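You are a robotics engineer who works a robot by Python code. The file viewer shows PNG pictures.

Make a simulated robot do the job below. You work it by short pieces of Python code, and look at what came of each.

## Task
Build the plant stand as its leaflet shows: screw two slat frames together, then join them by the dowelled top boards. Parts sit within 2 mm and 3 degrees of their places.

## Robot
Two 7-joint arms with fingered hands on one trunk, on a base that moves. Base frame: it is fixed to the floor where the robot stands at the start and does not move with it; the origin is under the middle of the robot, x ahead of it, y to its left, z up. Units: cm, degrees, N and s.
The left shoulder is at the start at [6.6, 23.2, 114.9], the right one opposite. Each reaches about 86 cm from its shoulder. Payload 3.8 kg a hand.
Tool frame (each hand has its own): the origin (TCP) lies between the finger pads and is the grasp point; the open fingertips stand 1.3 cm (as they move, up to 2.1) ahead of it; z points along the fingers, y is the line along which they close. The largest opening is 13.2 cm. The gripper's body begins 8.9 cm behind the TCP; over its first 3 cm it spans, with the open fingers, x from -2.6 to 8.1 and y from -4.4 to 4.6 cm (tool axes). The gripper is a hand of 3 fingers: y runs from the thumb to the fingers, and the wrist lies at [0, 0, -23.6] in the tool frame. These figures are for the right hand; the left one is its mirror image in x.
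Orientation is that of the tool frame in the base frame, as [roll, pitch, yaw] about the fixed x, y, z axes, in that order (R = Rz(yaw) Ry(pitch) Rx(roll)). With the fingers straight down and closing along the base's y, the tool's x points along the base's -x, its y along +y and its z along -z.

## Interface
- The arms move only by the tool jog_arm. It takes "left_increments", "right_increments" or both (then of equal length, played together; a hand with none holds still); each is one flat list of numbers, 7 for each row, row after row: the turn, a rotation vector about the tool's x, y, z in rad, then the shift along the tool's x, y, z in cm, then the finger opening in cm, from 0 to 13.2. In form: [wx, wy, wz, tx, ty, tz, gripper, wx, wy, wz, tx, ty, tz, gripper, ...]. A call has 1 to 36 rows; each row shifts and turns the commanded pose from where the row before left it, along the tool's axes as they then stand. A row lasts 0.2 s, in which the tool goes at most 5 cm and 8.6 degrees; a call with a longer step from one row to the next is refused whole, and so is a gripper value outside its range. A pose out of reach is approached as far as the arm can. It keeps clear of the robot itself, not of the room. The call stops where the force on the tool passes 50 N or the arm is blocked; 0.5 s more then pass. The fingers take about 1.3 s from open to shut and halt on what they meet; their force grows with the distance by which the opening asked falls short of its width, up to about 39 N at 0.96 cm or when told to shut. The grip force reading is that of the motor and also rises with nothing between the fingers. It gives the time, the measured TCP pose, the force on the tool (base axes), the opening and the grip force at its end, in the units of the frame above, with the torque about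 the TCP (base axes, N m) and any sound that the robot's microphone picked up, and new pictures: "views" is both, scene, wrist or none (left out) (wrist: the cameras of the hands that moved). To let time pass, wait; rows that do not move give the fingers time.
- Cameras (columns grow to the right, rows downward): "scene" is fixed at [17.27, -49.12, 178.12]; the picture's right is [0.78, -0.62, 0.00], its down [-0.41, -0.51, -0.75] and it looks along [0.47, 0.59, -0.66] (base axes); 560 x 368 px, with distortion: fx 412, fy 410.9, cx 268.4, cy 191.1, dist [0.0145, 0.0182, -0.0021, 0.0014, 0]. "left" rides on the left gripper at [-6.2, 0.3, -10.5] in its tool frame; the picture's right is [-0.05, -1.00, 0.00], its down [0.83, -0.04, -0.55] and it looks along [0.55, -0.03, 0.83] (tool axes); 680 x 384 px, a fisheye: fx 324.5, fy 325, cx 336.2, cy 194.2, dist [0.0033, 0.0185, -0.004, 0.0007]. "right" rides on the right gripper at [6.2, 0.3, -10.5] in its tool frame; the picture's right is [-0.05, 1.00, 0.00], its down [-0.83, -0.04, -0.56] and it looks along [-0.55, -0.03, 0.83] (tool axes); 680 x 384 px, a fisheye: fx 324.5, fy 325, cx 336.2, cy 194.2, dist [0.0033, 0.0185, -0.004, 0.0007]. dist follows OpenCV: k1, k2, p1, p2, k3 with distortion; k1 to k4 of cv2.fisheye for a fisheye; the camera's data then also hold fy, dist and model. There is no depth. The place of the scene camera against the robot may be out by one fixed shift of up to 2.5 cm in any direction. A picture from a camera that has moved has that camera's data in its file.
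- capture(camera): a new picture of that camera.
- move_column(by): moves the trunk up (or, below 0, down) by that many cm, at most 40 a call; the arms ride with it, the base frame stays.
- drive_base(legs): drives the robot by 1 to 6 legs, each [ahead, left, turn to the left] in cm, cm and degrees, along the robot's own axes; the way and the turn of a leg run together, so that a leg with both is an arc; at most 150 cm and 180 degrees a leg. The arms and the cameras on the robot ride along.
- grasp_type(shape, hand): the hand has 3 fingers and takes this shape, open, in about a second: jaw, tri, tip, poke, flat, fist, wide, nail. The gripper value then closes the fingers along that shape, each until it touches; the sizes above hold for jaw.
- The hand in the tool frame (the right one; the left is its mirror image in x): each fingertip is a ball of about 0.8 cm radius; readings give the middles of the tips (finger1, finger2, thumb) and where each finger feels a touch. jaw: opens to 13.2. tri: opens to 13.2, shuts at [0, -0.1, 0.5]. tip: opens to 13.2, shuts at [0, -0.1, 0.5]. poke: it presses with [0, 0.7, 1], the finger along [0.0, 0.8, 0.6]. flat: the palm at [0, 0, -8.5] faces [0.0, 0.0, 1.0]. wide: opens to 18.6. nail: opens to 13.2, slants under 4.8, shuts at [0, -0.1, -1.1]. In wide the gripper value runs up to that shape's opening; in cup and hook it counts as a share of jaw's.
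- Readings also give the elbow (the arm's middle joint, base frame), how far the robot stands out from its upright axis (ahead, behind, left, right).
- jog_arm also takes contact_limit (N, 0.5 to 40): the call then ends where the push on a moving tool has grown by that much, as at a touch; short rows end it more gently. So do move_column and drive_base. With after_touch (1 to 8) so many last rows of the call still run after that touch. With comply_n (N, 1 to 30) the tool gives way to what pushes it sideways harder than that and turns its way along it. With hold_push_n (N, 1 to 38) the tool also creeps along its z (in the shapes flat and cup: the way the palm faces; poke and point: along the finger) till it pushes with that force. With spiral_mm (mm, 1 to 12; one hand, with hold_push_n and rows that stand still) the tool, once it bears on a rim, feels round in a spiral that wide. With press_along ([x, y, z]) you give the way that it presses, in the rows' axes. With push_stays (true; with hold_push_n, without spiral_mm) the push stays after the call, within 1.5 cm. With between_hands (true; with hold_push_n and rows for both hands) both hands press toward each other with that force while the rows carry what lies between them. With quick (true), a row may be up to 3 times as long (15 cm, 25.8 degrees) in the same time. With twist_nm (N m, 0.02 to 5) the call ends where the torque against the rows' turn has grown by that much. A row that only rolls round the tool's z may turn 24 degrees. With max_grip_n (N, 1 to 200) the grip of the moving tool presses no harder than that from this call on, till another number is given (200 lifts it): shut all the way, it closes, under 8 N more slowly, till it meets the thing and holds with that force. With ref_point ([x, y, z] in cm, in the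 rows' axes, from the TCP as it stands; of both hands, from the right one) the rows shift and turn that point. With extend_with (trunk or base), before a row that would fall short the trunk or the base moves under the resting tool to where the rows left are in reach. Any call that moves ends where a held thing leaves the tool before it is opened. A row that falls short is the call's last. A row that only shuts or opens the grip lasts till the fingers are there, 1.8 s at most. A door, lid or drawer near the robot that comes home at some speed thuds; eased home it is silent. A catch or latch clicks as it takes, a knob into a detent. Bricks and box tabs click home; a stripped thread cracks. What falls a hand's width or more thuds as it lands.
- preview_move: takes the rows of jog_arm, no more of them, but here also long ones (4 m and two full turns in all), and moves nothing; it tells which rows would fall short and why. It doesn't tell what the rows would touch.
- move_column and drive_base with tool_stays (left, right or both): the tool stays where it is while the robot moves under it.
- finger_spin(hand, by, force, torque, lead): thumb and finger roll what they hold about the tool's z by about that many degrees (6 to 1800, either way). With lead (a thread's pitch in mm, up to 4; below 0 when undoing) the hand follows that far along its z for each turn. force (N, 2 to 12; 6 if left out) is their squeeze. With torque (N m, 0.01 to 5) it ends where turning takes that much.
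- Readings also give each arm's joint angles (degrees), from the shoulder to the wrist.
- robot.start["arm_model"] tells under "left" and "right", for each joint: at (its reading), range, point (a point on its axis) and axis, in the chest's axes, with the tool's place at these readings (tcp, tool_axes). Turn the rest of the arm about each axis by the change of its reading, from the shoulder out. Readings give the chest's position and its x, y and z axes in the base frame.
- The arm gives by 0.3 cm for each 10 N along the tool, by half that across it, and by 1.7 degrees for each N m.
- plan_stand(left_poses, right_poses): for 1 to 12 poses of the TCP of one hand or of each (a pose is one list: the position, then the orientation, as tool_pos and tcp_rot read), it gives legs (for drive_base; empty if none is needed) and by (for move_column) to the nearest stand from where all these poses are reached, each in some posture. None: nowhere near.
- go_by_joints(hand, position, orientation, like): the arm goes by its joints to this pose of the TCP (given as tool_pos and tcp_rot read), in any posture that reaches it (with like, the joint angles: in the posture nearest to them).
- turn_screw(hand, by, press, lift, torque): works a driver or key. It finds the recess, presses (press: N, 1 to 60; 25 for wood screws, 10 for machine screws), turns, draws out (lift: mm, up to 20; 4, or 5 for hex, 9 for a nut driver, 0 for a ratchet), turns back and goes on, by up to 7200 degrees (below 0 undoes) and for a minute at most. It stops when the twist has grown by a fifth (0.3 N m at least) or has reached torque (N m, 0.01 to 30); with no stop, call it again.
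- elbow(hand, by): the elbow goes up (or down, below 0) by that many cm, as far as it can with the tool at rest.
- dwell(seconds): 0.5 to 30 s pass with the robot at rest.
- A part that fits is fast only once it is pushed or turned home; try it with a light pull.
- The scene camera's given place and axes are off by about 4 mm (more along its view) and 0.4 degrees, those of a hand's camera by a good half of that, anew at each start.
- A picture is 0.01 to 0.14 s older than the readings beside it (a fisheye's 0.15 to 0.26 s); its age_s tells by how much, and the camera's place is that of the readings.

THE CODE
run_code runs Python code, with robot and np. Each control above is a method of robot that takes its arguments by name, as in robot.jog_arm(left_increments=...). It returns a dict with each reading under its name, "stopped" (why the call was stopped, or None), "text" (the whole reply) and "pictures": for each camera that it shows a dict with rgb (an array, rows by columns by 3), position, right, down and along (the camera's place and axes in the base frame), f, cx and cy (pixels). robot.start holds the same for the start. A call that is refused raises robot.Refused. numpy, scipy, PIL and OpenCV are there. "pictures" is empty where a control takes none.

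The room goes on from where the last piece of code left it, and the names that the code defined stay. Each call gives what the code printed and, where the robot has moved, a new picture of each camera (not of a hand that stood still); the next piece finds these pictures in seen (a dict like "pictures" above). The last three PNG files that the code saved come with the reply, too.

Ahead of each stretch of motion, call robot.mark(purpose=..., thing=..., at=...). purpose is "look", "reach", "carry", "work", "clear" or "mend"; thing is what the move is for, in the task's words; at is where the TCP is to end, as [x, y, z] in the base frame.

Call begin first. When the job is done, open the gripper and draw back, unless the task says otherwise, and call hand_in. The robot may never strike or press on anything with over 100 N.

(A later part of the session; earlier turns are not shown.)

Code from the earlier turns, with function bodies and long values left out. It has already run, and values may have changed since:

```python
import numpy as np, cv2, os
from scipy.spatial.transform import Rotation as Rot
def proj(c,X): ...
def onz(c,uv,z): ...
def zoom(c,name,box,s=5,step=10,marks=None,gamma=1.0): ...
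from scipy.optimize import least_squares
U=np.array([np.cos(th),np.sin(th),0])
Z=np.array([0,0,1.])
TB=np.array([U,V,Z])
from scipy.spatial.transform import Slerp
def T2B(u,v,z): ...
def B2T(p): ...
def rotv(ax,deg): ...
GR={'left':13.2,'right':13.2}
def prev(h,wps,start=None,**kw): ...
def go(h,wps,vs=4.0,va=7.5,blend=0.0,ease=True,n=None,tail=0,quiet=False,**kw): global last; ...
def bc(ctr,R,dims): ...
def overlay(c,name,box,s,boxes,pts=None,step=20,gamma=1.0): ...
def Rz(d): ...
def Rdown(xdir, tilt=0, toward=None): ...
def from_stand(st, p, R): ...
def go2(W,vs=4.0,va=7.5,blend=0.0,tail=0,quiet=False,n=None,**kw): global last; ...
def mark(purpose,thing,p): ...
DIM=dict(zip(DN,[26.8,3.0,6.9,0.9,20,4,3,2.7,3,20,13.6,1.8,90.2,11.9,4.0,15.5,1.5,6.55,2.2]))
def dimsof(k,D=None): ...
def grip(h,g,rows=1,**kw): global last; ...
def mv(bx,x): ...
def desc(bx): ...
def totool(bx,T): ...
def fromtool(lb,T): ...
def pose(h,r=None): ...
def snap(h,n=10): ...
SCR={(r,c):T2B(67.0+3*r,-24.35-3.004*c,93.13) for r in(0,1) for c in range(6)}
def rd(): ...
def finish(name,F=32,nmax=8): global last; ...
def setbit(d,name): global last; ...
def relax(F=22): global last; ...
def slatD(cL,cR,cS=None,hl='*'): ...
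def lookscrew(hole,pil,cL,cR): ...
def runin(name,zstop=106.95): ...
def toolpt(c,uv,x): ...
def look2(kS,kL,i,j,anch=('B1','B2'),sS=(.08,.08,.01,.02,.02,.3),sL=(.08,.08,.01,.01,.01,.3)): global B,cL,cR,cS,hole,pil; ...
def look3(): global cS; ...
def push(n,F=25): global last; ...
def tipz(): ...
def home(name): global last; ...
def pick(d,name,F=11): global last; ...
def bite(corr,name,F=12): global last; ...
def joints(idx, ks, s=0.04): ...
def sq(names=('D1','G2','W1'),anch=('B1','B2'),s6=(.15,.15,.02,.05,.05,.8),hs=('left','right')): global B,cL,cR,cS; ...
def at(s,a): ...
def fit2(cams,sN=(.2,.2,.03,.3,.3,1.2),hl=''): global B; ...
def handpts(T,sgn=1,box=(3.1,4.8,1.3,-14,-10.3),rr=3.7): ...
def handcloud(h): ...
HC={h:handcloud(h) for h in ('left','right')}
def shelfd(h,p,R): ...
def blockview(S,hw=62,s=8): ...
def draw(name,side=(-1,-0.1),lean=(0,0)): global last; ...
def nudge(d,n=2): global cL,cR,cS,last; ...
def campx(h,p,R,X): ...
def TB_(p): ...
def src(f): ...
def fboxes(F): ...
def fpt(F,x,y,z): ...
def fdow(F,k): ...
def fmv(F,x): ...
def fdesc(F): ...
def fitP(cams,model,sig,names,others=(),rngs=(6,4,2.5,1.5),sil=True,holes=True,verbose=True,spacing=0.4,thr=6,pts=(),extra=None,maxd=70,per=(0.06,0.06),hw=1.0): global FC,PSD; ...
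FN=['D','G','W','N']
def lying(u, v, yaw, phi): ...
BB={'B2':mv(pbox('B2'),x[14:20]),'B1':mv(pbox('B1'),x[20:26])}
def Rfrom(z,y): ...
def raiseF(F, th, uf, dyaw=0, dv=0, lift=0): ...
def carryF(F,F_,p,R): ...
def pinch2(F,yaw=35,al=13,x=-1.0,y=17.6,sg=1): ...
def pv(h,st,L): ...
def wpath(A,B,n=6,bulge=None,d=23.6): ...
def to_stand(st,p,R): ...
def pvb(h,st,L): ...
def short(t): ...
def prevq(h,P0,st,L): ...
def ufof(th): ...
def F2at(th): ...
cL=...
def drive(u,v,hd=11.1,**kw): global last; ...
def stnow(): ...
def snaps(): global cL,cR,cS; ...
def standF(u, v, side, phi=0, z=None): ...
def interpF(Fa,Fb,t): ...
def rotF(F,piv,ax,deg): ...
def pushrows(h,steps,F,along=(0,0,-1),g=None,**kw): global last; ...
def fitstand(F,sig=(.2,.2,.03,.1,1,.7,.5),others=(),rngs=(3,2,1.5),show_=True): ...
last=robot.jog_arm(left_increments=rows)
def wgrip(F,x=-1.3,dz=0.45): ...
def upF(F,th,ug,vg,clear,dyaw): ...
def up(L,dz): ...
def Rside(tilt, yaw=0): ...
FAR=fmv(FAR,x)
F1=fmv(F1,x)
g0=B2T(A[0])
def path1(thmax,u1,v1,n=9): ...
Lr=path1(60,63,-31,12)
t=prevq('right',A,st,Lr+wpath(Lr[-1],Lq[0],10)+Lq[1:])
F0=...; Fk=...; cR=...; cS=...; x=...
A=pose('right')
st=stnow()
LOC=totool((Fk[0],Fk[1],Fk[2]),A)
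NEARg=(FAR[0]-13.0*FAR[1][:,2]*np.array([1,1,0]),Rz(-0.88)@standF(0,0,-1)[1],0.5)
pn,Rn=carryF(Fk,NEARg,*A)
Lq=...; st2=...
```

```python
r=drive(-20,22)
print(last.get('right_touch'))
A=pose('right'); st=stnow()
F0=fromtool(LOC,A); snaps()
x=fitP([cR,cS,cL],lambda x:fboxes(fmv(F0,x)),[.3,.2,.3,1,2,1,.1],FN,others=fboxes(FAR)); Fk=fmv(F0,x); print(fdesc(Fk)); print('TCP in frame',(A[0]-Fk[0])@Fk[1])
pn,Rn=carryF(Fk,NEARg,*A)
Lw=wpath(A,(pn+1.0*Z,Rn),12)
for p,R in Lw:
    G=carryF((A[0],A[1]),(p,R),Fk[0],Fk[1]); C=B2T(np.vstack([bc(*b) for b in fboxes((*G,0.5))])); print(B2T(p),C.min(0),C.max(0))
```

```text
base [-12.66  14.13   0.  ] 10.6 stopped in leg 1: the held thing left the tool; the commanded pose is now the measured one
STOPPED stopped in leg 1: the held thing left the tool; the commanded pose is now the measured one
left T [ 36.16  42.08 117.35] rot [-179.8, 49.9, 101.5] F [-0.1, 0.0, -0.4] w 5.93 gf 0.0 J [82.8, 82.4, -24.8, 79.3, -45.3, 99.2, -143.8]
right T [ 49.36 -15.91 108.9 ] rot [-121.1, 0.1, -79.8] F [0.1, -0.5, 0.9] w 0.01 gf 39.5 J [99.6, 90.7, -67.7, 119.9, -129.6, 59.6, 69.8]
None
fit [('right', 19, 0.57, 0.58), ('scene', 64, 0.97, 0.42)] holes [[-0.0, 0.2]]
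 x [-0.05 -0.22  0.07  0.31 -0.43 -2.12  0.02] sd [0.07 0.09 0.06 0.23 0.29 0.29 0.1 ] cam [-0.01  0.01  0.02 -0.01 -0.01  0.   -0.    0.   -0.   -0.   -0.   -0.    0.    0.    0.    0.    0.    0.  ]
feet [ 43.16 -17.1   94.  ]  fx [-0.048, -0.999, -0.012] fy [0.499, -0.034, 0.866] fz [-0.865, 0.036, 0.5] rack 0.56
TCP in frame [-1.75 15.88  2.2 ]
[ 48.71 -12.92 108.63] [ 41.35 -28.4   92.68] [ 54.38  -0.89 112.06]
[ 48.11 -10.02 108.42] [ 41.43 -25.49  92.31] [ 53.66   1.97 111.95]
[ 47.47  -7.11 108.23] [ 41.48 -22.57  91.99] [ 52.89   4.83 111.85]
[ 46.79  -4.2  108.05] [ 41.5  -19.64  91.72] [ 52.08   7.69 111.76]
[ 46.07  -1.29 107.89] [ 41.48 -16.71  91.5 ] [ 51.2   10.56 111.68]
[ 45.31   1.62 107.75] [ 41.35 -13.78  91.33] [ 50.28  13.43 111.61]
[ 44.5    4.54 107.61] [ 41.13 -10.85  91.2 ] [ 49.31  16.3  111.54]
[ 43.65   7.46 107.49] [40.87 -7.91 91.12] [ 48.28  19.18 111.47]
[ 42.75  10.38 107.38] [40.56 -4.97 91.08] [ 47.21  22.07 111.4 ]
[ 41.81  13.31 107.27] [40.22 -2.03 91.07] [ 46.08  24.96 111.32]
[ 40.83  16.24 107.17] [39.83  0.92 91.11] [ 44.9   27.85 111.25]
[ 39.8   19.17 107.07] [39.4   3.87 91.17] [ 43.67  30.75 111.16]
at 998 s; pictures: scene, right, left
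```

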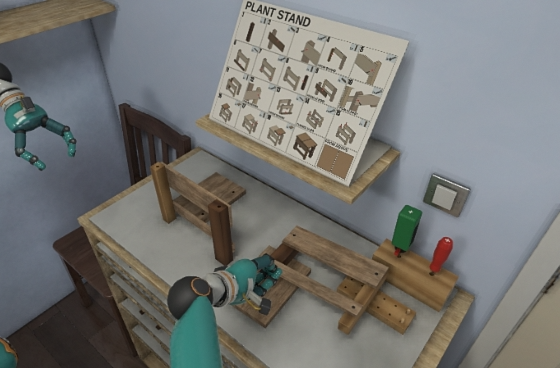

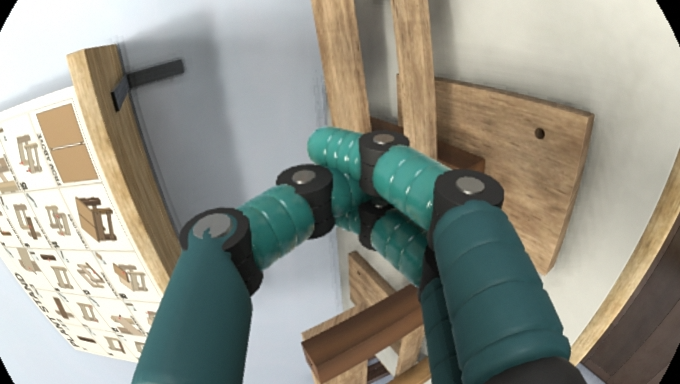

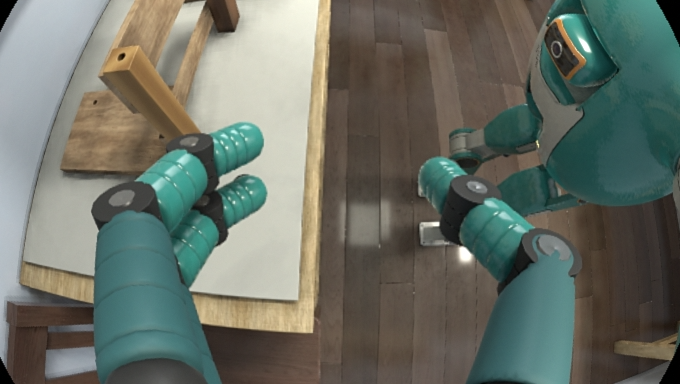

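```python
print(last['text'][:1800])
cS=snap('scene',20)
zoom(cS,'z.png',(230,200,470,368),5,10)
zoom(cR,'z2.png',(280,0,620,384),3,20)
```

```text
time_s: 993.2
left_tool_pos: [27.38, 48.25, 117.35]
left_tcp_rot: [-179.8, 49.9, 101.5]
left_force: [-0.1, 0.0, -0.4]
left_wrist_torque: [0.02, 0.0, -0.04]
left_grip_width: 5.93
left_grasp_force: 0.0
left_shape: jaw
left_fingertips: [[-1.18, 3.68, 0.52], [1.24, 3.71, 0.58], [-0.03, -3.95, 0.45]]
left_joint angles: [82.8, 82.4, -24.8, 79.3, -45.3, 99.2, -143.8]
left_elbow: [-1.14, 65.94, 116.2]
right_tool_pos: [51.5, -6.11, 108.9]
right_tcp_rot: [-121.1, 0.1, -79.8]
right_force: [0.1, -0.5, 0.9]
right_wrist_torque: [-0.01, -0.02, -0.01]
right_grip_width: 0.01
right_grasp_force: 39.5
right_shape: jaw
right_fingertips: [[1.21, -0.13, 0.22], [-1.23, -0.3, 0.07], [0.07, 0.52, -0.13]]
right_joint angles: [99.6, 90.7, -67.7, 119.9, -129.6, 59.6, 69.8]
right_elbow: [16.03, -35.24, 120.58]
trunk travel left (down, up): [-42.3, 5.8]
robot x, y, heading: [-15.14, 11.43, 10.6]
stands out: [63.6, 28.0, 57.8, 58.8]
chest position: [-12.71, 11.73, 112.73]
chest axes: [[0.921, 0.1767, -0.3473], [-0.1881, 0.9822, 0.001], [0.3412, 0.0644, 0.9378]]
stops so far: 1, the hardest at 83 N
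stopped in leg 1: the held thing left the tool; the commanded pose is now the measured one
at 1002 s; pictures: z.png, z2.png
```

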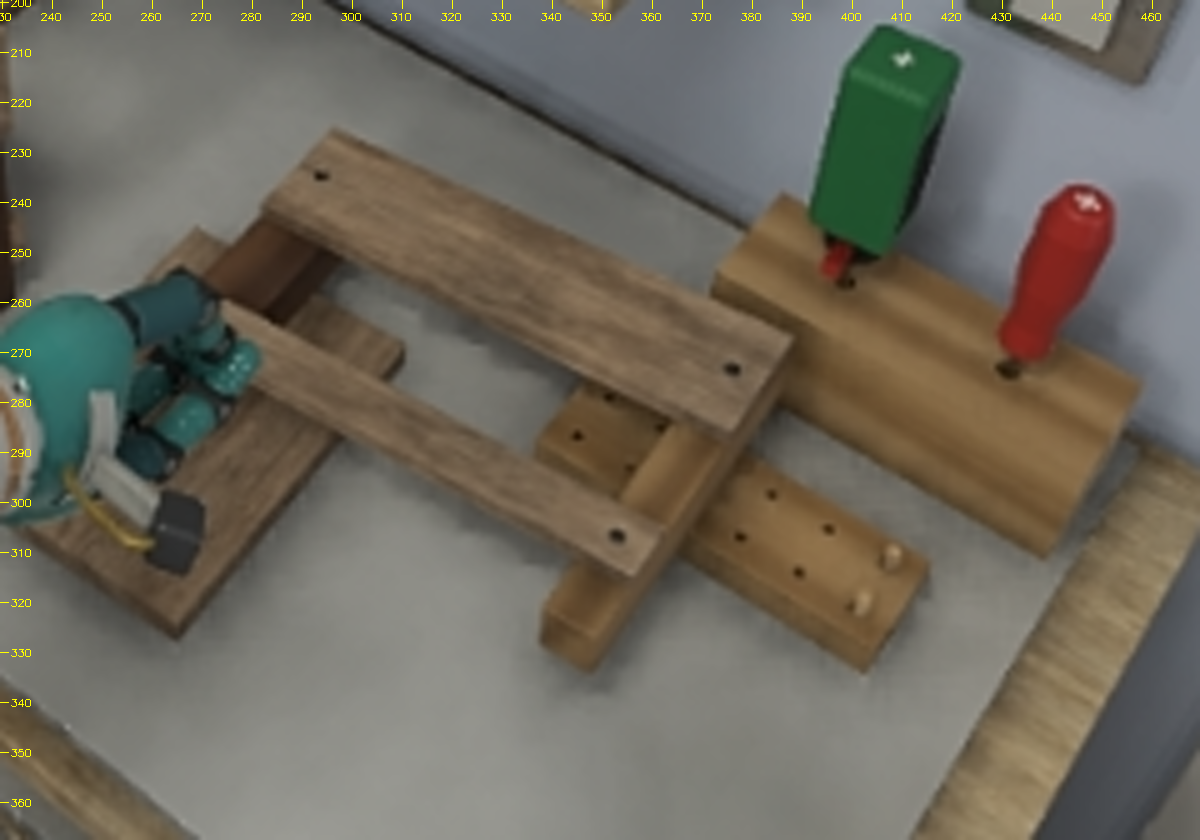

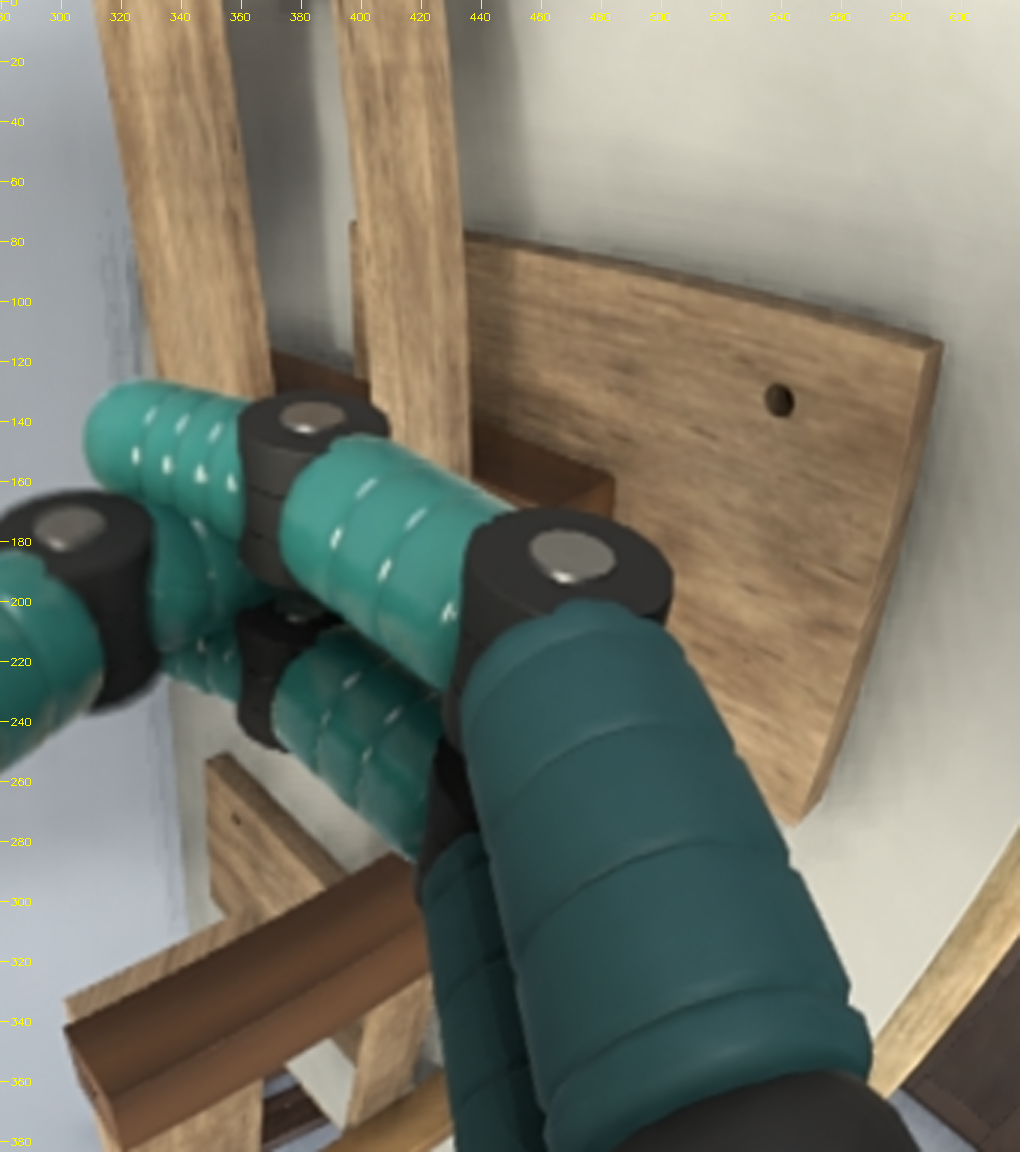

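```python
def fscrew(F,k,s): return fpt(F,DIM['hs']*(1 if s=='G' else -1),DIM['Ll']-DIM['h1' if k=='W' else 'h2'],1.475+DIM['ts'])
obs=[('W','D',(293.8,234.6)),('W','G',(376,273.2)),('N','G',(353,306.6))]
F0=lying(58,-19,10,0.5); F0=(F0[0]+2.5*Z,F0[1],0.5)
def f(x):
    F=fmv(F0,np.r_[x,0]); r=[proj(cS,fscrew(F,k,s))[0]-uv for k,s,uv in obs]
    r.append(proj(cS,fpt(F,13.35,0,-1.46))[0]-(347.5,333.5)); r.append(proj(cS,fpt(F,10.65,0,1.475))[0]-(337.8,321))
    r.append(proj(cR,fpt(F,-9.35,0,1.475))[0]-(484,161.5)); r.append(proj(cS,fpt(F,-13.37,19.47,2.36))[0]-(296.3,225))
    return np.concatenate(r)
s=least_squares(f,np.zeros(6),loss='soft_l1'); Fd=fmv(F0,np.r_[s.x,0]); print(fdesc(Fd),f(s.x).round(1))
x=fitP([cR,cS],lambda x:fboxes(fmv(Fd,x[:7]))+[mv(BB['B2'],x[7:13])],[.4,.4,.4,2,2,2,.5]+[.4,.4,.02,.05,.05,1],FN+['B2'],others=fboxes(FAR),rngs=(5,3,2,1.5)); Fd=fmv(Fd,x[:7]); BB['B2']=mv(BB['B2'],x[7:13]); print(fdesc(Fd),desc(BB['B2']))
for nm,q in [('dark foot',(-11.3,0,-1.5)),('dark top',(-11.3,20,-1.5)),('light foot',(12,0,-1.46)),('light mid',(12,10,-1.46)),('light top',(12,20,-1.46))]: print(nm,B2T(fpt(Fd,*q)))
print({k:B2T(v).round(2).tolist() for k,v in SCR.items()})
overlay(FC[1],'o.png',(230,200,470,368),5,fboxes(Fd)+[BB['B2']],pts=np.array([SCR[(r,c)] for r in (0,1) for c in (2,5)]))
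overlay(FC[0],'o2.png',(280,0,620,384),3,fboxes(Fd)+[BB['B2']])
```

```text
feet [ 54.58 -19.28  93.11]  fx [0.053, -0.985, 0.166] fy [0.988, 0.075, 0.134] fz [-0.145, 0.157, 0.977] rack 0.50 [-0.6  1.6 -0.7 -3.9 -1.4  0.1  1.9  1.6 -0.7  1.6 -6.3 -0.4 -0.6  0.5]
fit [('right', 156, 0.22, 0.78), ('scene', 379, 0.32, 0.74)] holes [[-1.1, -0.4]]
 x [-0.25  0.2   0.31  3.23  1.89  1.4   1.52 -0.03 -0.07 -0.    0.    0.    0.01] sd [0.09 0.06 0.11 0.27 0.25 0.23 0.31 0.04 0.04 0.02 0.05 0.05 0.1 ] cam [-0.1   0.    0.05  0.   -0.04  0.   -0.01  0.03 -0.   -0.02 -0.01  0.  ]
feet [ 54.33 -19.08  93.42]  fx [0.081, -0.991, 0.108] fy [0.99, 0.093, 0.106] fz [-0.115, 0.099, 0.988] rack 2.02 ctr [55.73 -8.62 91.08] rpy [-0.01  0.01  4.03]
dark foot [53.58 -8.04 90.71]
dark top [73.44 -6.88 92.92]
light foot [ 55.47 -31.12  93.28]
light mid [ 65.4  -30.54  94.38]
light top [ 75.33 -29.96  95.48]
{(0, 0): [67.0, -24.35, 93.13], (0, 1): [67.0, -27.35, 93.13], (0, 2): [67.0, -30.36, 93.13], (0, 3): [67.0, -33.36, 93.13], (0, 4): [67.0, -36.37, 93.13], (0, 5): [67.0, -39.37, 93.13], (1, 0): [70.0, -24.35, 93.13], (1, 1): [70.0, -27.35, 93.13], (1, 2): [70.0, -30.36, 93.13], (1, 3): [70.0, -33.36, 93.13], (1, 4): [70.0, -36.37, 93.13], (1, 5): [70.0, -39.37, 93.13]}
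at 1002 s; pictures: o.png, o2.png
```

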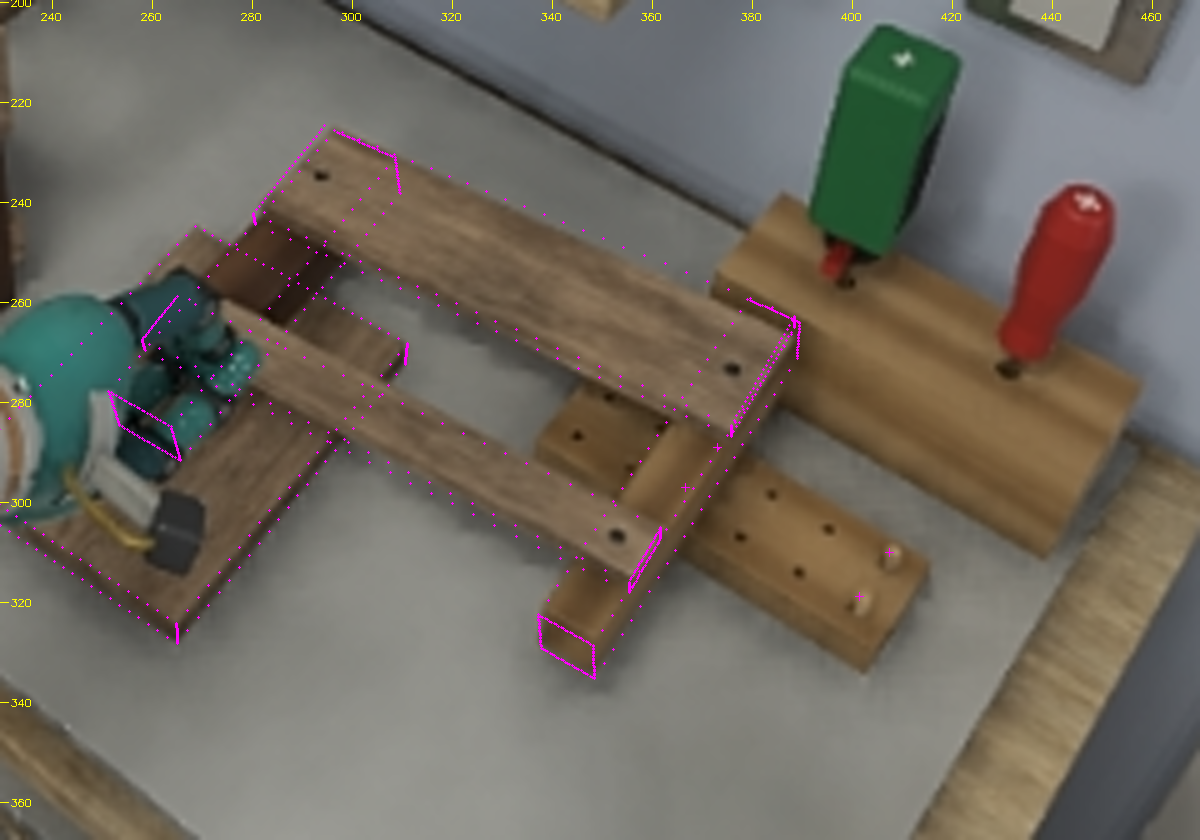

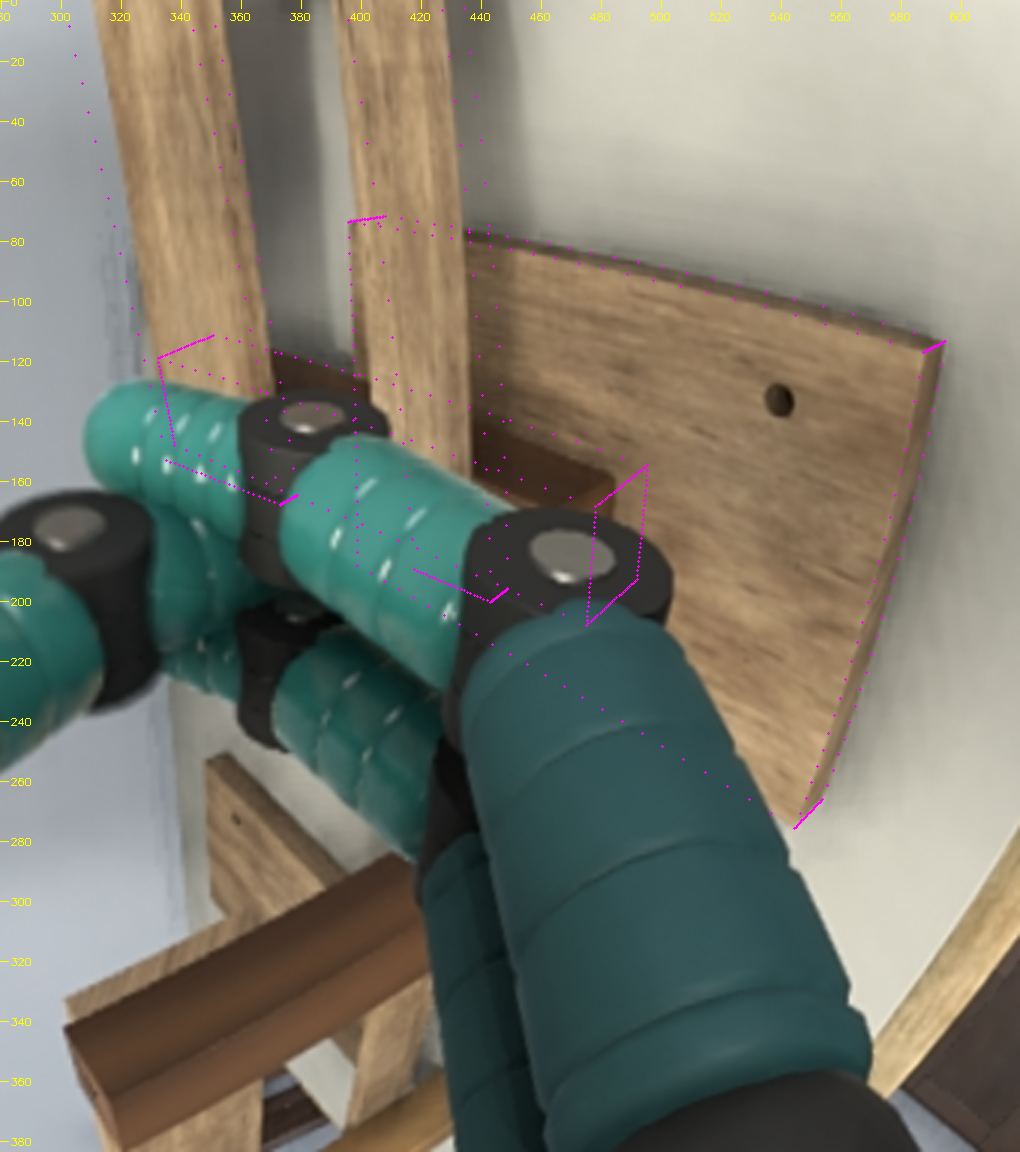

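```python
def Fon(x):
    F=lying(x[0],x[1],x[2],0.5); piv=fpt(F,-13.3,0,-1.49); F=rotF(F,piv,F[1][:,1],-x[3]); return (F[0]+1.74*Z,F[1],0.5)
def f(x):
    F=Fon(x); r=[proj(cS,fscrew(F,k,s))[0]-uv for k,s,uv in obs]
    r.append(proj(cS,fpt(F,13.35,0,-1.46))[0]-(347.5,333.5)); r.append(proj(cS,fpt(F,10.65,0,1.475))[0]-(337.8,321))
    return np.concatenate(r)
s=least_squares(f,[55,-19,5,3]); Fd=Fon(s.x); print(s.x,fdesc(Fd),f(s.x).round(1))
x=fitP([cR,cS],lambda x:fboxes(fmv(Fd,x[:7])),[.3,.3,.2,1,1,1,.5],FN,others=fboxes(FAR)+[BB['B2']],rngs=(4,3,2,1.5)); Fd=fmv(Fd,x[:7]); print(fdesc(Fd))
for nm,q in [('dark foot',(-11.3,0,-1.5)),('dark top',(-11.3,20,-1.5)),('light foot',(12,0,-1.46)),('light mid',(12,10,-1.46)),('light top',(12,20,-1.46))]: print(nm,B2T(fpt(Fd,*q)))
overlay(FC[1],'o.png',(230,200,470,368),5,fboxes(Fd)+[BB['B2']],pts=np.array([SCR[(r,c)] for r in (0,1) for c in (2,5)]))
overlay(FC[0],'o2.png',(280,0,620,384),3,fboxes(Fd)+[BB['B2']])
```

```text
[ 54.68 -19.01   3.72   3.74] feet [ 54.67 -18.89  94.29]  fx [0.065, -0.996, 0.065] fy [0.998, 0.065, 0.0] fz [-0.004, 0.065, 0.998] rack 0.50 [ 0.1 -0.3 -0.2  0.  -0.3 -0.2  0.4  0.9 -0.1 -0.4]
fit [('right', 156, 0.2, 0.99), ('scene', 336, 0.14, 0.98)] holes []
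 x [-0.13 -0.12 -0.08 -0.22 -0.29  0.12 -0.15] sd [0.08 0.05 0.1  0.2  0.14 0.19 0.25] cam [-0.07  0.01  0.07 -0.01 -0.02  0.01 -0.    0.02 -0.01 -0.01 -0.    0.  ]
feet [ 54.55 -19.01  94.21]  fx [0.067, -0.995, 0.069] fy [0.998, 0.067, 0.005] fz [-0.009, 0.069, 0.998] rack 0.35
dark foot [53.81 -7.87 91.93]
dark top [73.77 -6.65 92.04]
light foot [ 55.36 -31.06  93.59]
light mid [ 65.34 -30.45  93.64]
light top [ 75.32 -29.84  93.69]
at 1002 s; pictures: o.png, o2.png
```

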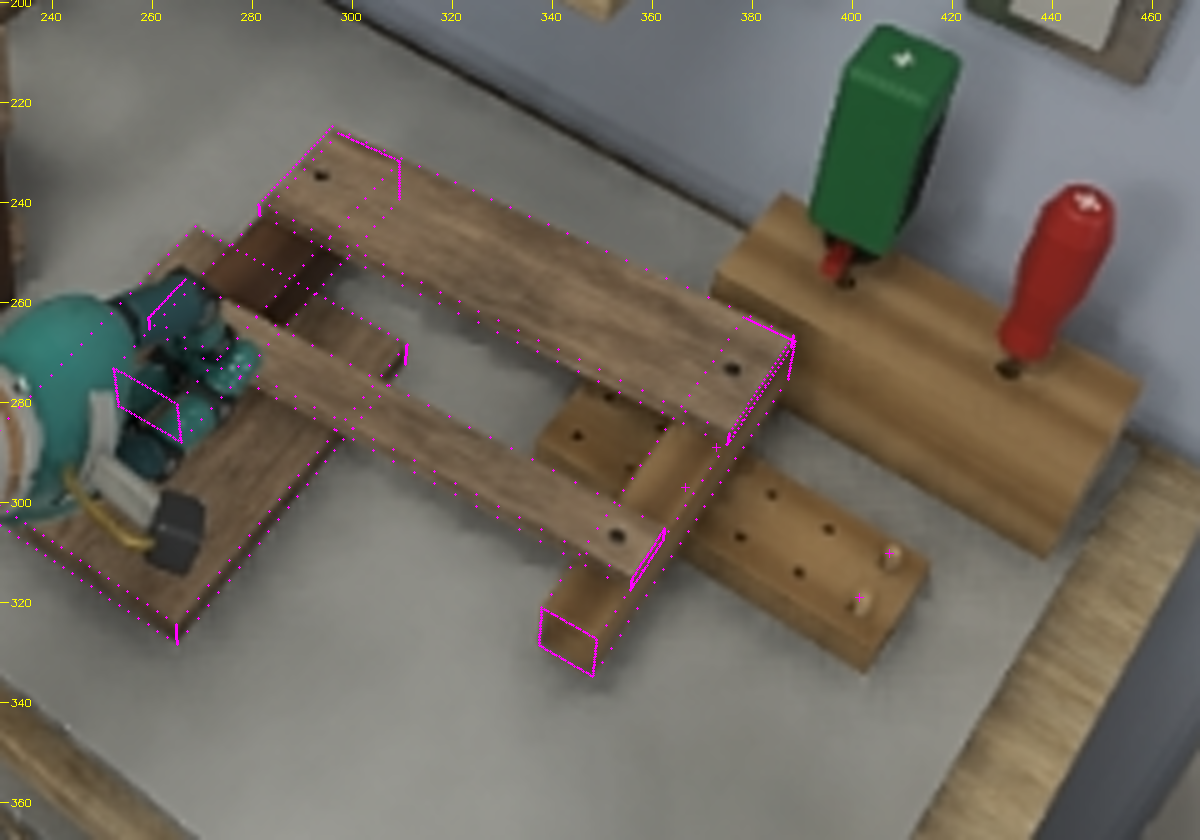

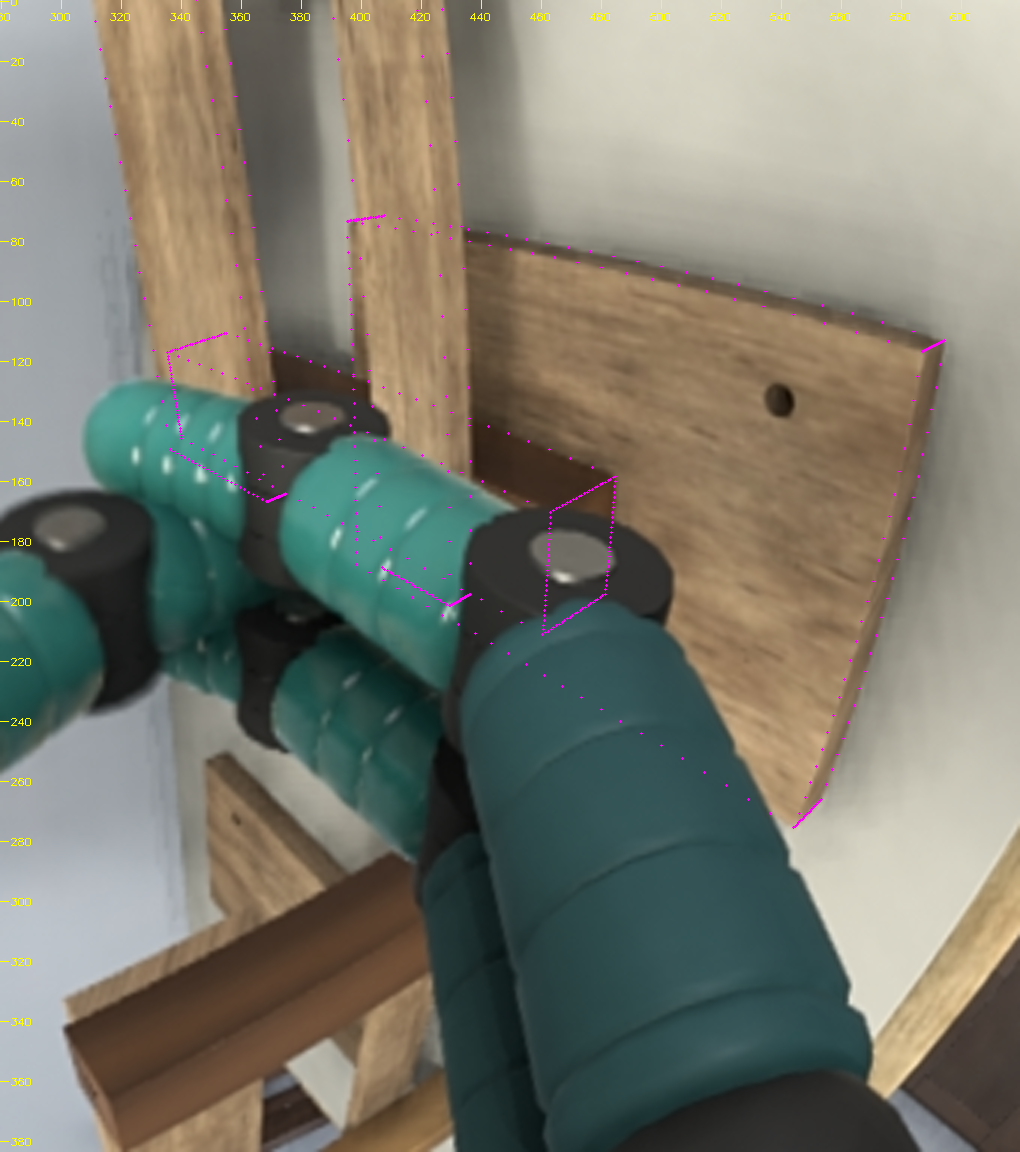

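```python
def legrip(F,k,be,y=10.2,dz=0.4):
    fx,fy,fz=F[1].T; b=np.radians(be); sg=1 if k=='G' else -1
    xc=sg*(DIM['hs']-(dimsof(k)[1]/2-DIM['ho']))
    R=Rfrom(-fz*np.cos(b)-fy*np.sin(b),sg*fx)
    return fpt(F,xc,y,0)-dz*R[:,2],R
pR_,RR_=legrip(Fd,'G',15); RR_=rotv(Fd[1][:,1],2.5)@RR_
print(B2T(pR_),TB@RR_,shelfd('right',pR_,RR_))
Q=B2T(pR_+HC['right']@RR_.T); print('hand u max',Q[:,0].max(),Q[Q[:,0].argmax()])
stA=(13,-18,11.1); stB=(1,-21,11.1); stC=(-16,17.4,11.1)
AR=pose('right'); AL=pose('left'); st=stnow()
preR=from_stand(stA,T2B(60,-30.5,108),RR_); preL=from_stand(stA,T2B(48,-3,112),Rdown(-U))
LR=wpath(AR,preR,8); LL=wpath(AL,preL,6)
LR2=[from_stand(stA,pR_+5*Z,RR_),from_stand(stA,pR_,RR_),from_stand(stA,pR_+1.2*Z,RR_)]
# after the drag
Fb=rotF(Fd,fpt(Fd,-13.3,10,-1.49),Fd[1][:,1],-2.7); Fb=(Fb[0]+T2B(-12,-3,0),Fb[1],Fb[2]); print(fdesc(Fb))
gR=(pR_+1.2*Z+T2B(-12,-3,0),RR_)
for be in (15,25):
    gL=legrip(Fb,'D',be)
    Fv=standF(59,-21.5,-1,0.4,z=93.2)
    def mid(t):
        R=Slerp([0,1],Rot.from_matrix([Fb[1],Fv[1]]))(t).as_matrix(); c0=fpt(Fb,0,10.2,0); c1=fpt(Fv,0,10.2,0); c=c0+t*(c1-c0)
        G=(c-R@np.array([0,10.2,0]),R,0.4); low=min(bc(*b)[:,2].min() for b in fboxes(G)); return (G[0]+max(0,93.1-low)*Z,R,0.4)
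    FS=[mid(t) for t in np.linspace(0,1,10)]
    for h,A0,L1,g in (('right',AR,LR+LR2,gR),('left',AL,LL+[from_stand(stB,gL[0]+6*Z,gL[1]),from_stand(stB,*gL)],gL)):
        L3=[from_stand(stB,*carryF(Fb,G,*g)) for G in FS]
        e=carryF(Fb,NEARg,*g); L4=[from_stand(stC,e[0]+3*Z,e[1]),from_stand(stC,*e),from_stand(stC,e[0]-5*e[1][:,2],e[1])]
        print(be,h,len(L1),prevq(h,A0,st,L1+L3+L4))
```

```text
[ 65.63 -30.29  95.48] [[ 0.97  0.07 -0.25]
 [ 0.06 -1.   -0.04]
 [-0.25  0.03 -0.97]] 3.426010151534437
hand u max 76.82800257542257 [ 76.83 -30.87 106.03]
feet [ 42.54 -21.88  94.83]  fx [0.066, -0.991, 0.116] fy [0.998, 0.067, 0.005] fz [-0.012, 0.116, 0.993] rack 0.35
15 right 11 23|J3, 5|2.1/1.0
15 left 8 ok
25 right 11 23|J3, 5|2.1/1.0
25 left 8 ok
at 1004 s; pictures: scene
```

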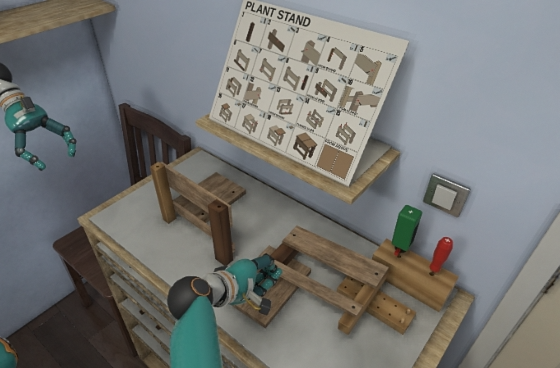

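```python
for uv,z in [((410.5,211.5),112.9),((398.5,215.5),112.6),((413.5,221.5),112.6),((392.5,243),103.0),((408.5,250.5),103.0),((396,253.5),100.6)]:
    print(uv,B2T(np.ravel(onz(cS,uv,z))))
pR_,RR_=legrip(Fd,'G',14,y=9.9); RR_=rotv(Fd[1][:,1],2.5)@RR_
Q=B2T(pR_+HC['right']@RR_.T); print('hand u max',Q[Q[:,0].argmax()],shelfd('right',pR_,RR_))
preR=from_stand(stA,T2B(58,-30.5,106),RR_); preL=from_stand(stA,T2B(48,-3,112),Rdown(-U))
LR=wpath(AR,preR,8); LL=wpath(AL,preL,6)
for p,R in LR: print(B2T(p),B2T(p-23.6*R[:,2]))
for p,R in LL: print('L',B2T(p),B2T(p-23.6*R[:,2]))
print(prevq('right',AR,st,LR),prevq('left',AL,st,LL))
```

```text
(410.5, 211.5) [ 79.38 -30.83 112.9 ]
(398.5, 215.5) [ 76.81 -29.3  112.6 ]
(413.5, 221.5) [ 77.21 -32.66 112.6 ]
(392.5, 243) [ 77.47 -29.55 103.  ]
(408.5, 250.5) [ 77.77 -33.51 103.  ]
(396, 253.5) [ 77.2  -31.14 100.6 ]
hand u max [ 76.34 -30.9  106.23] 3.469236528949672
[ 48.46 -10.92 107.35] [ 30.15 -13.29 122.05]
[ 46.88  -6.7  105.91] [ 31.24 -11.08 123.03]
[ 44.69  -3.27 104.7 ] [ 32.33  -8.88 124.01]
[ 42.08  -0.7  103.87] [ 33.43  -6.67 124.99]
[ 39.3    0.97 103.51] [ 34.52  -4.46 125.97]
[ 36.57   1.79 103.72] [ 35.61  -2.26 126.96]
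[ 34.15   1.83 104.55] [ 36.7   -0.05 127.94]
[ 32.23   1.24 106.  ] [ 37.79   2.15 128.92]
L [ 36.24  39.03 115.81] [ 33.92  54.93 133.09]
L [ 35.4   36.64 114.3 ] [ 31.63  49.71 133.59]
L [ 33.61  34.71 113.04] [ 29.34  44.49 134.09]
L [ 30.81  32.95 112.17] [ 27.05  39.27 134.59]
L [ 27.06  31.08 111.8 ] [ 24.76  34.05 135.1 ]
L [ 22.47  28.82 112.  ] [ 22.47  28.82 135.6 ]
ok ok
at 1006 s; pictures: scene
```

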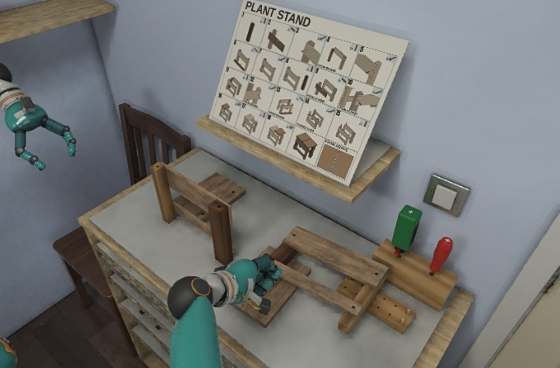

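```python
pR_,RR_=legrip(Fd,'G',10,y=9.8); RR_=rotv(Fd[1][:,1],2.5)@RR_
Q=B2T(pR_+HC['right']@RR_.T); print('hand u max',Q[Q[:,0].argmax()],shelfd('right',pR_,RR_))
preR=from_stand(stA,T2B(58,-30.5,106),RR_); LR=wpath(AR,preR,8)
t=prevq('right',AR,st,LR+[from_stand(stA,pR_+5*Z,RR_),from_stand(stA,pR_,RR_)]); print(t)
if t=='ok':
    mark('mend','slat frame',pR_)
    GR['right']=0.0
    r=go2({'right':[(p,R,min(5.0,1.2*(i+1))) for i,(p,R) in enumerate(LR)],'left':[(p,R,6.5) for p,R in LL]},blend=0.7)
    if not r['stopped']:
        r=drive(13,-18)
        snaps()
        x=fitP([cR,cL,cS],lambda x:fboxes(fmv(Fd,x[:7])),[.3,.3,.1,.5,.5,1,.5],FN,others=fboxes(FAR)+[BB['B2']],rngs=(4,3,2,1.5)); Fd=fmv(Fd,x[:7]); print(fdesc(Fd))
```

```text
hand u max [ 75.44 -30.94 106.97] 3.566268644506029
ok
right T [ 32.29   1.35 106.02] rot [178.6, 9.7, 14.2] F [-0.4, -0.4, 0.5] w 4.87 gf 0.0 J [118.9, 57.6, -71.9, 95.1, -64.3, 104.4, -26.0]
  err [0.01 0.13 0.02] 0.07 t 1012.6
left T [ 22.32  29.01 112.12] rot [179.9, 0.0, -169.4] F [-0.7, 0.3, 0.5] w 6.34 gf 0.0 J [121.1, 69.9, -56.9, 119.6, -57.0, 105.5, -5.6]
  err [-0.08  0.06  0.15] 0.13 t 1012.6
base [ 13.14 -17.77   0.  ] 10.9 
left T [ 48.22  -3.1  111.9 ] rot [179.9, -0.1, -169.4] F [0.0, 0.5, -0.1] w 6.34 gf 0.1 J [121.0, 70.0, -56.8, 119.7, -57.1, 105.5, -5.8]
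right T [ 58.17 -30.67 106.  ] rot [178.6, 9.7, 14.2] F [-0.3, -0.1, 0.5] w 4.87 gf 0.1 J [118.9, 57.7, -71.8, 95.3, -64.2, 104.4, -25.8]
fit [('right', 178, 0.18, 0.99), ('left', 64, 0.16, 0.97), ('scene', 309, 0.11, 0.98)] holes [[-1.1, 2.2], [0.0, -0.2]]
 x [ 0.12 -0.01  0.04  0.18  0.17  0.06  0.18] sd [0.04 0.04 0.04 0.09 0.15 0.05 0.15] cam [-0.04  0.04  0.09 -0.03 -0.01  0.   -0.03 -0.01  0.01 -0.   -0.01 -0.03  0.03 -0.01 -0.    0.01  0.02 -0.01]
feet [ 54.67 -19.02  94.25]  fx [0.068, -0.996, 0.066] fy [0.998, 0.068, 0.002] fz [-0.006, 0.066, 0.998] rack 0.53
at 1016 s; pictures: scene, right, left
```

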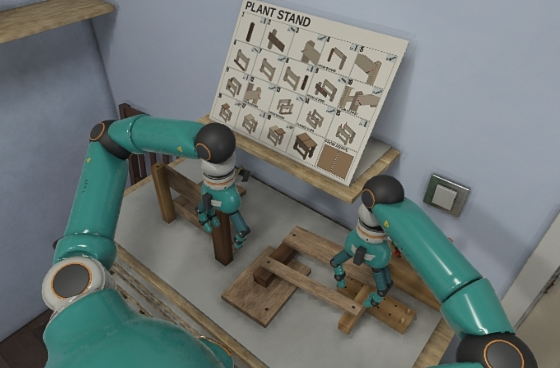

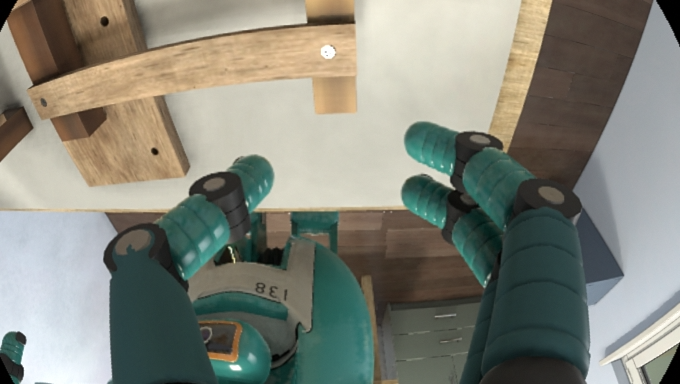

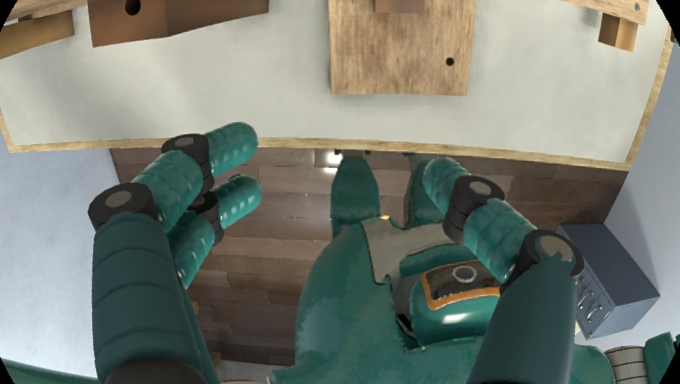

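```python
pR_,RR_=legrip(Fd,'G',10,y=9.8); RR_=rotv(Fd[1][:,1],2.5)@RR_
w=[(pR_+5.5*Z-0.4*U,RR_,4.8),(pR_+3*Z,RR_,4.6)]
print(short(prev('right',w+[(pR_,RR_,4.6)])))
r=go('right',w,vs=3.0,blend=0.7,quiet=True)
r=go('right',[(pR_,RR_,4.2)],vs=1.5,tail=1,contact_limit=5)
if not r['stopped']:
    grip('right',0,rows=2,max_grip_n=200)
    A=pose('right'); print([((A[0]+A[1]@np.array(t)-Fd[0])@Fd[1]).round(2) for t in last['right_fingertips']])
```

```text
ok
right T [ 65.34 -30.32  95.46] rot [178.5, 10.0, 14.6] F [-0.1, 0.1, -0.6] w 4.23 gf 0.0 J [109.7, 49.1, -76.4, 80.9, -75.6, 97.7, -37.6]
  err [ 0.03  0.01 -0.  ] 0.22 t 1019.4
right grip 2.29 38.7 F [-0.5, 1.0, -1.2] tips [[1.2, 1.91, 0.51], [-1.21, 1.65, 0.43], [0.03, -2.04, 0.25]] 
right_touch: [[1.15, 1.38, 0.48], [-1.09, 1.24, 0.51], [0.0, -1.41, 0.31]]
stops so far: 1, the hardest at 83 N
[array([13.98, 10.89, -0.51]), array([13.73,  8.53,  0.  ]), array([10.05,  9.78,  0.1 ])]
at 1021 s; pictures: scene, right
```

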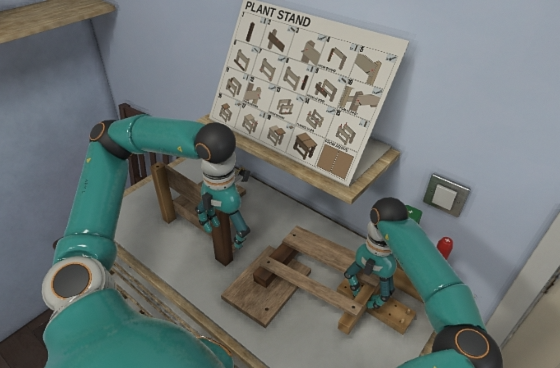

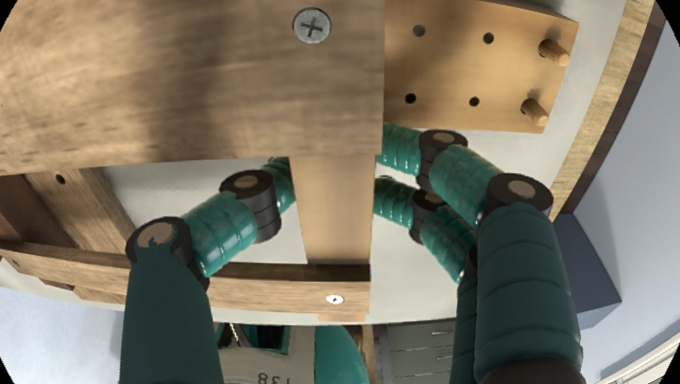

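```python
A=pose('right')
Fb0=rotF(Fd,fpt(Fd,-13.3,10,-1.49),Fd[1][:,1],-3.0)
p,R=carryF(Fd,Fb0,*A); print(B2T(p))
r=go('right',[(p,R,0)],vs=0.6,tail=2)
cR=snap('right'); cS=snap('scene')
x=fitP([cR,cS],lambda x:fboxes(fmv(Fb0,x[:7])),[.3,.3,.2,1,1.5,1,.2],FN,others=fboxes(FAR)+[BB['B2']],rngs=(4,3,2,1.5)); Fk=fmv(Fb0,x); print(fdesc(Fk))
lo=[B2T(fpt(Fk,*q)) for q in [(-13.3,0,-1.5),(-13.3,20,-1.5),(12,0,-1.46),(12,20,-1.46)]]; print(np.round(lo,2))
if min(lo[2][2],lo[3][2])>94.3:
    A=pose('right'); LOC=totool(Fk,A)
    r=drive(1,-21,contact_limit=12)
    A=pose('right'); F0=fromtool(LOC,A); snaps()
    x=fitP([cR,cL,cS],lambda x:fboxes(fmv(F0,x[:7]))+[mv(BB['B2'],x[7:13])],[.3,.3,.2,1,1.5,1.5,.2]+[.3,.3,.02,.05,.05,1],FN+['B2'],others=fboxes(FAR),rngs=(5,3,2,1.5)); Fk=fmv(F0,x[:7]); BB['B2']=mv(BB['B2'],x[7:13]); print(fdesc(Fk),desc(BB['B2']))
    overlay(FC[2],'o.png',(180,200,440,368),5,fboxes(Fk)+[BB['B2']])
```

```text
[ 65.24 -30.16  96.65]
right T [ 65.39 -30.3   96.83] rot [175.7, 10.0, 14.3] F [-0.4, 0.2, -2.7] w 2.29 gf 39.5 J [111.8, 47.7, -77.0, 79.6, -75.7, 100.5, -36.8]
  err [ 0.09 -0.11  0.14] 0.43 t 1022.3
fit [('right', 189, 0.22, 0.98), ('scene', 316, 0.13, 0.98)] holes [[-0.3, 2.4], [-1.4, 2.5]]
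 x [-0.06 -0.05  0.18 -0.24  0.48  0.05  0.18] sd [0.04 0.04 0.05 0.06 0.1  0.07 0.07] cam [-0.01  0.01  0.09  0.03 -0.   -0.    0.01 -0.02  0.    0.01  0.01 -0.  ]
feet [ 54.6  -18.93  95.12]  fx [0.069, -0.99, 0.122] fy [0.998, 0.069, -0.007] fz [-0.002, 0.122, 0.993] rack 0.71
[[ 53.68  -5.94  92.01]
 [ 73.65  -4.81  91.9 ]
 [ 55.43 -30.99  95.13]
 [ 75.4  -29.86  95.02]]
base [  0.96 -21.17   0.  ] 10.9 
left T [ 35.97  -6.47 112.03] rot [179.9, 0.0, -169.3] F [0.4, -0.4, 0.0] w 6.34 gf 0.0 J [121.0, 70.0, -56.8, 119.7, -57.1, 105.5, -5.8]
right T [ 53.15 -33.58  96.68] rot [175.9, 9.9, 14.1] F [0.2, 0.3, -2.6] w 2.3 gf 39.1 J [111.8, 47.7, -77.0, 79.7, -75.7, 100.4, -36.5]
fit [('right', 202, 0.2, 0.97), ('left', 57, 0.2, 0.91), ('scene', 403, 0.11, 0.97)] holes [[-0.3, 1.1], [-0.9, 2.4], [-0.5, -0.5]]
 x [ 0.25  0.16  0.05 -0.13 -0.17 -0.93  0.02  0.12  0.07 -0.01  0.01 -0.01  0.2 ] sd [0.03 0.04 0.03 0.07 0.09 0.06 0.07 0.04 0.04 0.02 0.05 0.05 0.2 ] cam [ 0.02  0.05  0.04 -0.01 -0.   -0.01  0.    0.   -0.02  0.    0.03 -0.02  0.   -0.01  0.    0.01  0.    0.  ]
feet [ 42.67 -21.95  95.11]  fx [0.048, -0.991, 0.123] fy [0.999, 0.048, -0.003] fz [-0.003, 0.123, 0.992] rack 0.74 ctr [55.85 -8.55 91.07] rpy [-0.   -0.    4.23]
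at 1031 s; pictures: scene, right, left, o.png
```

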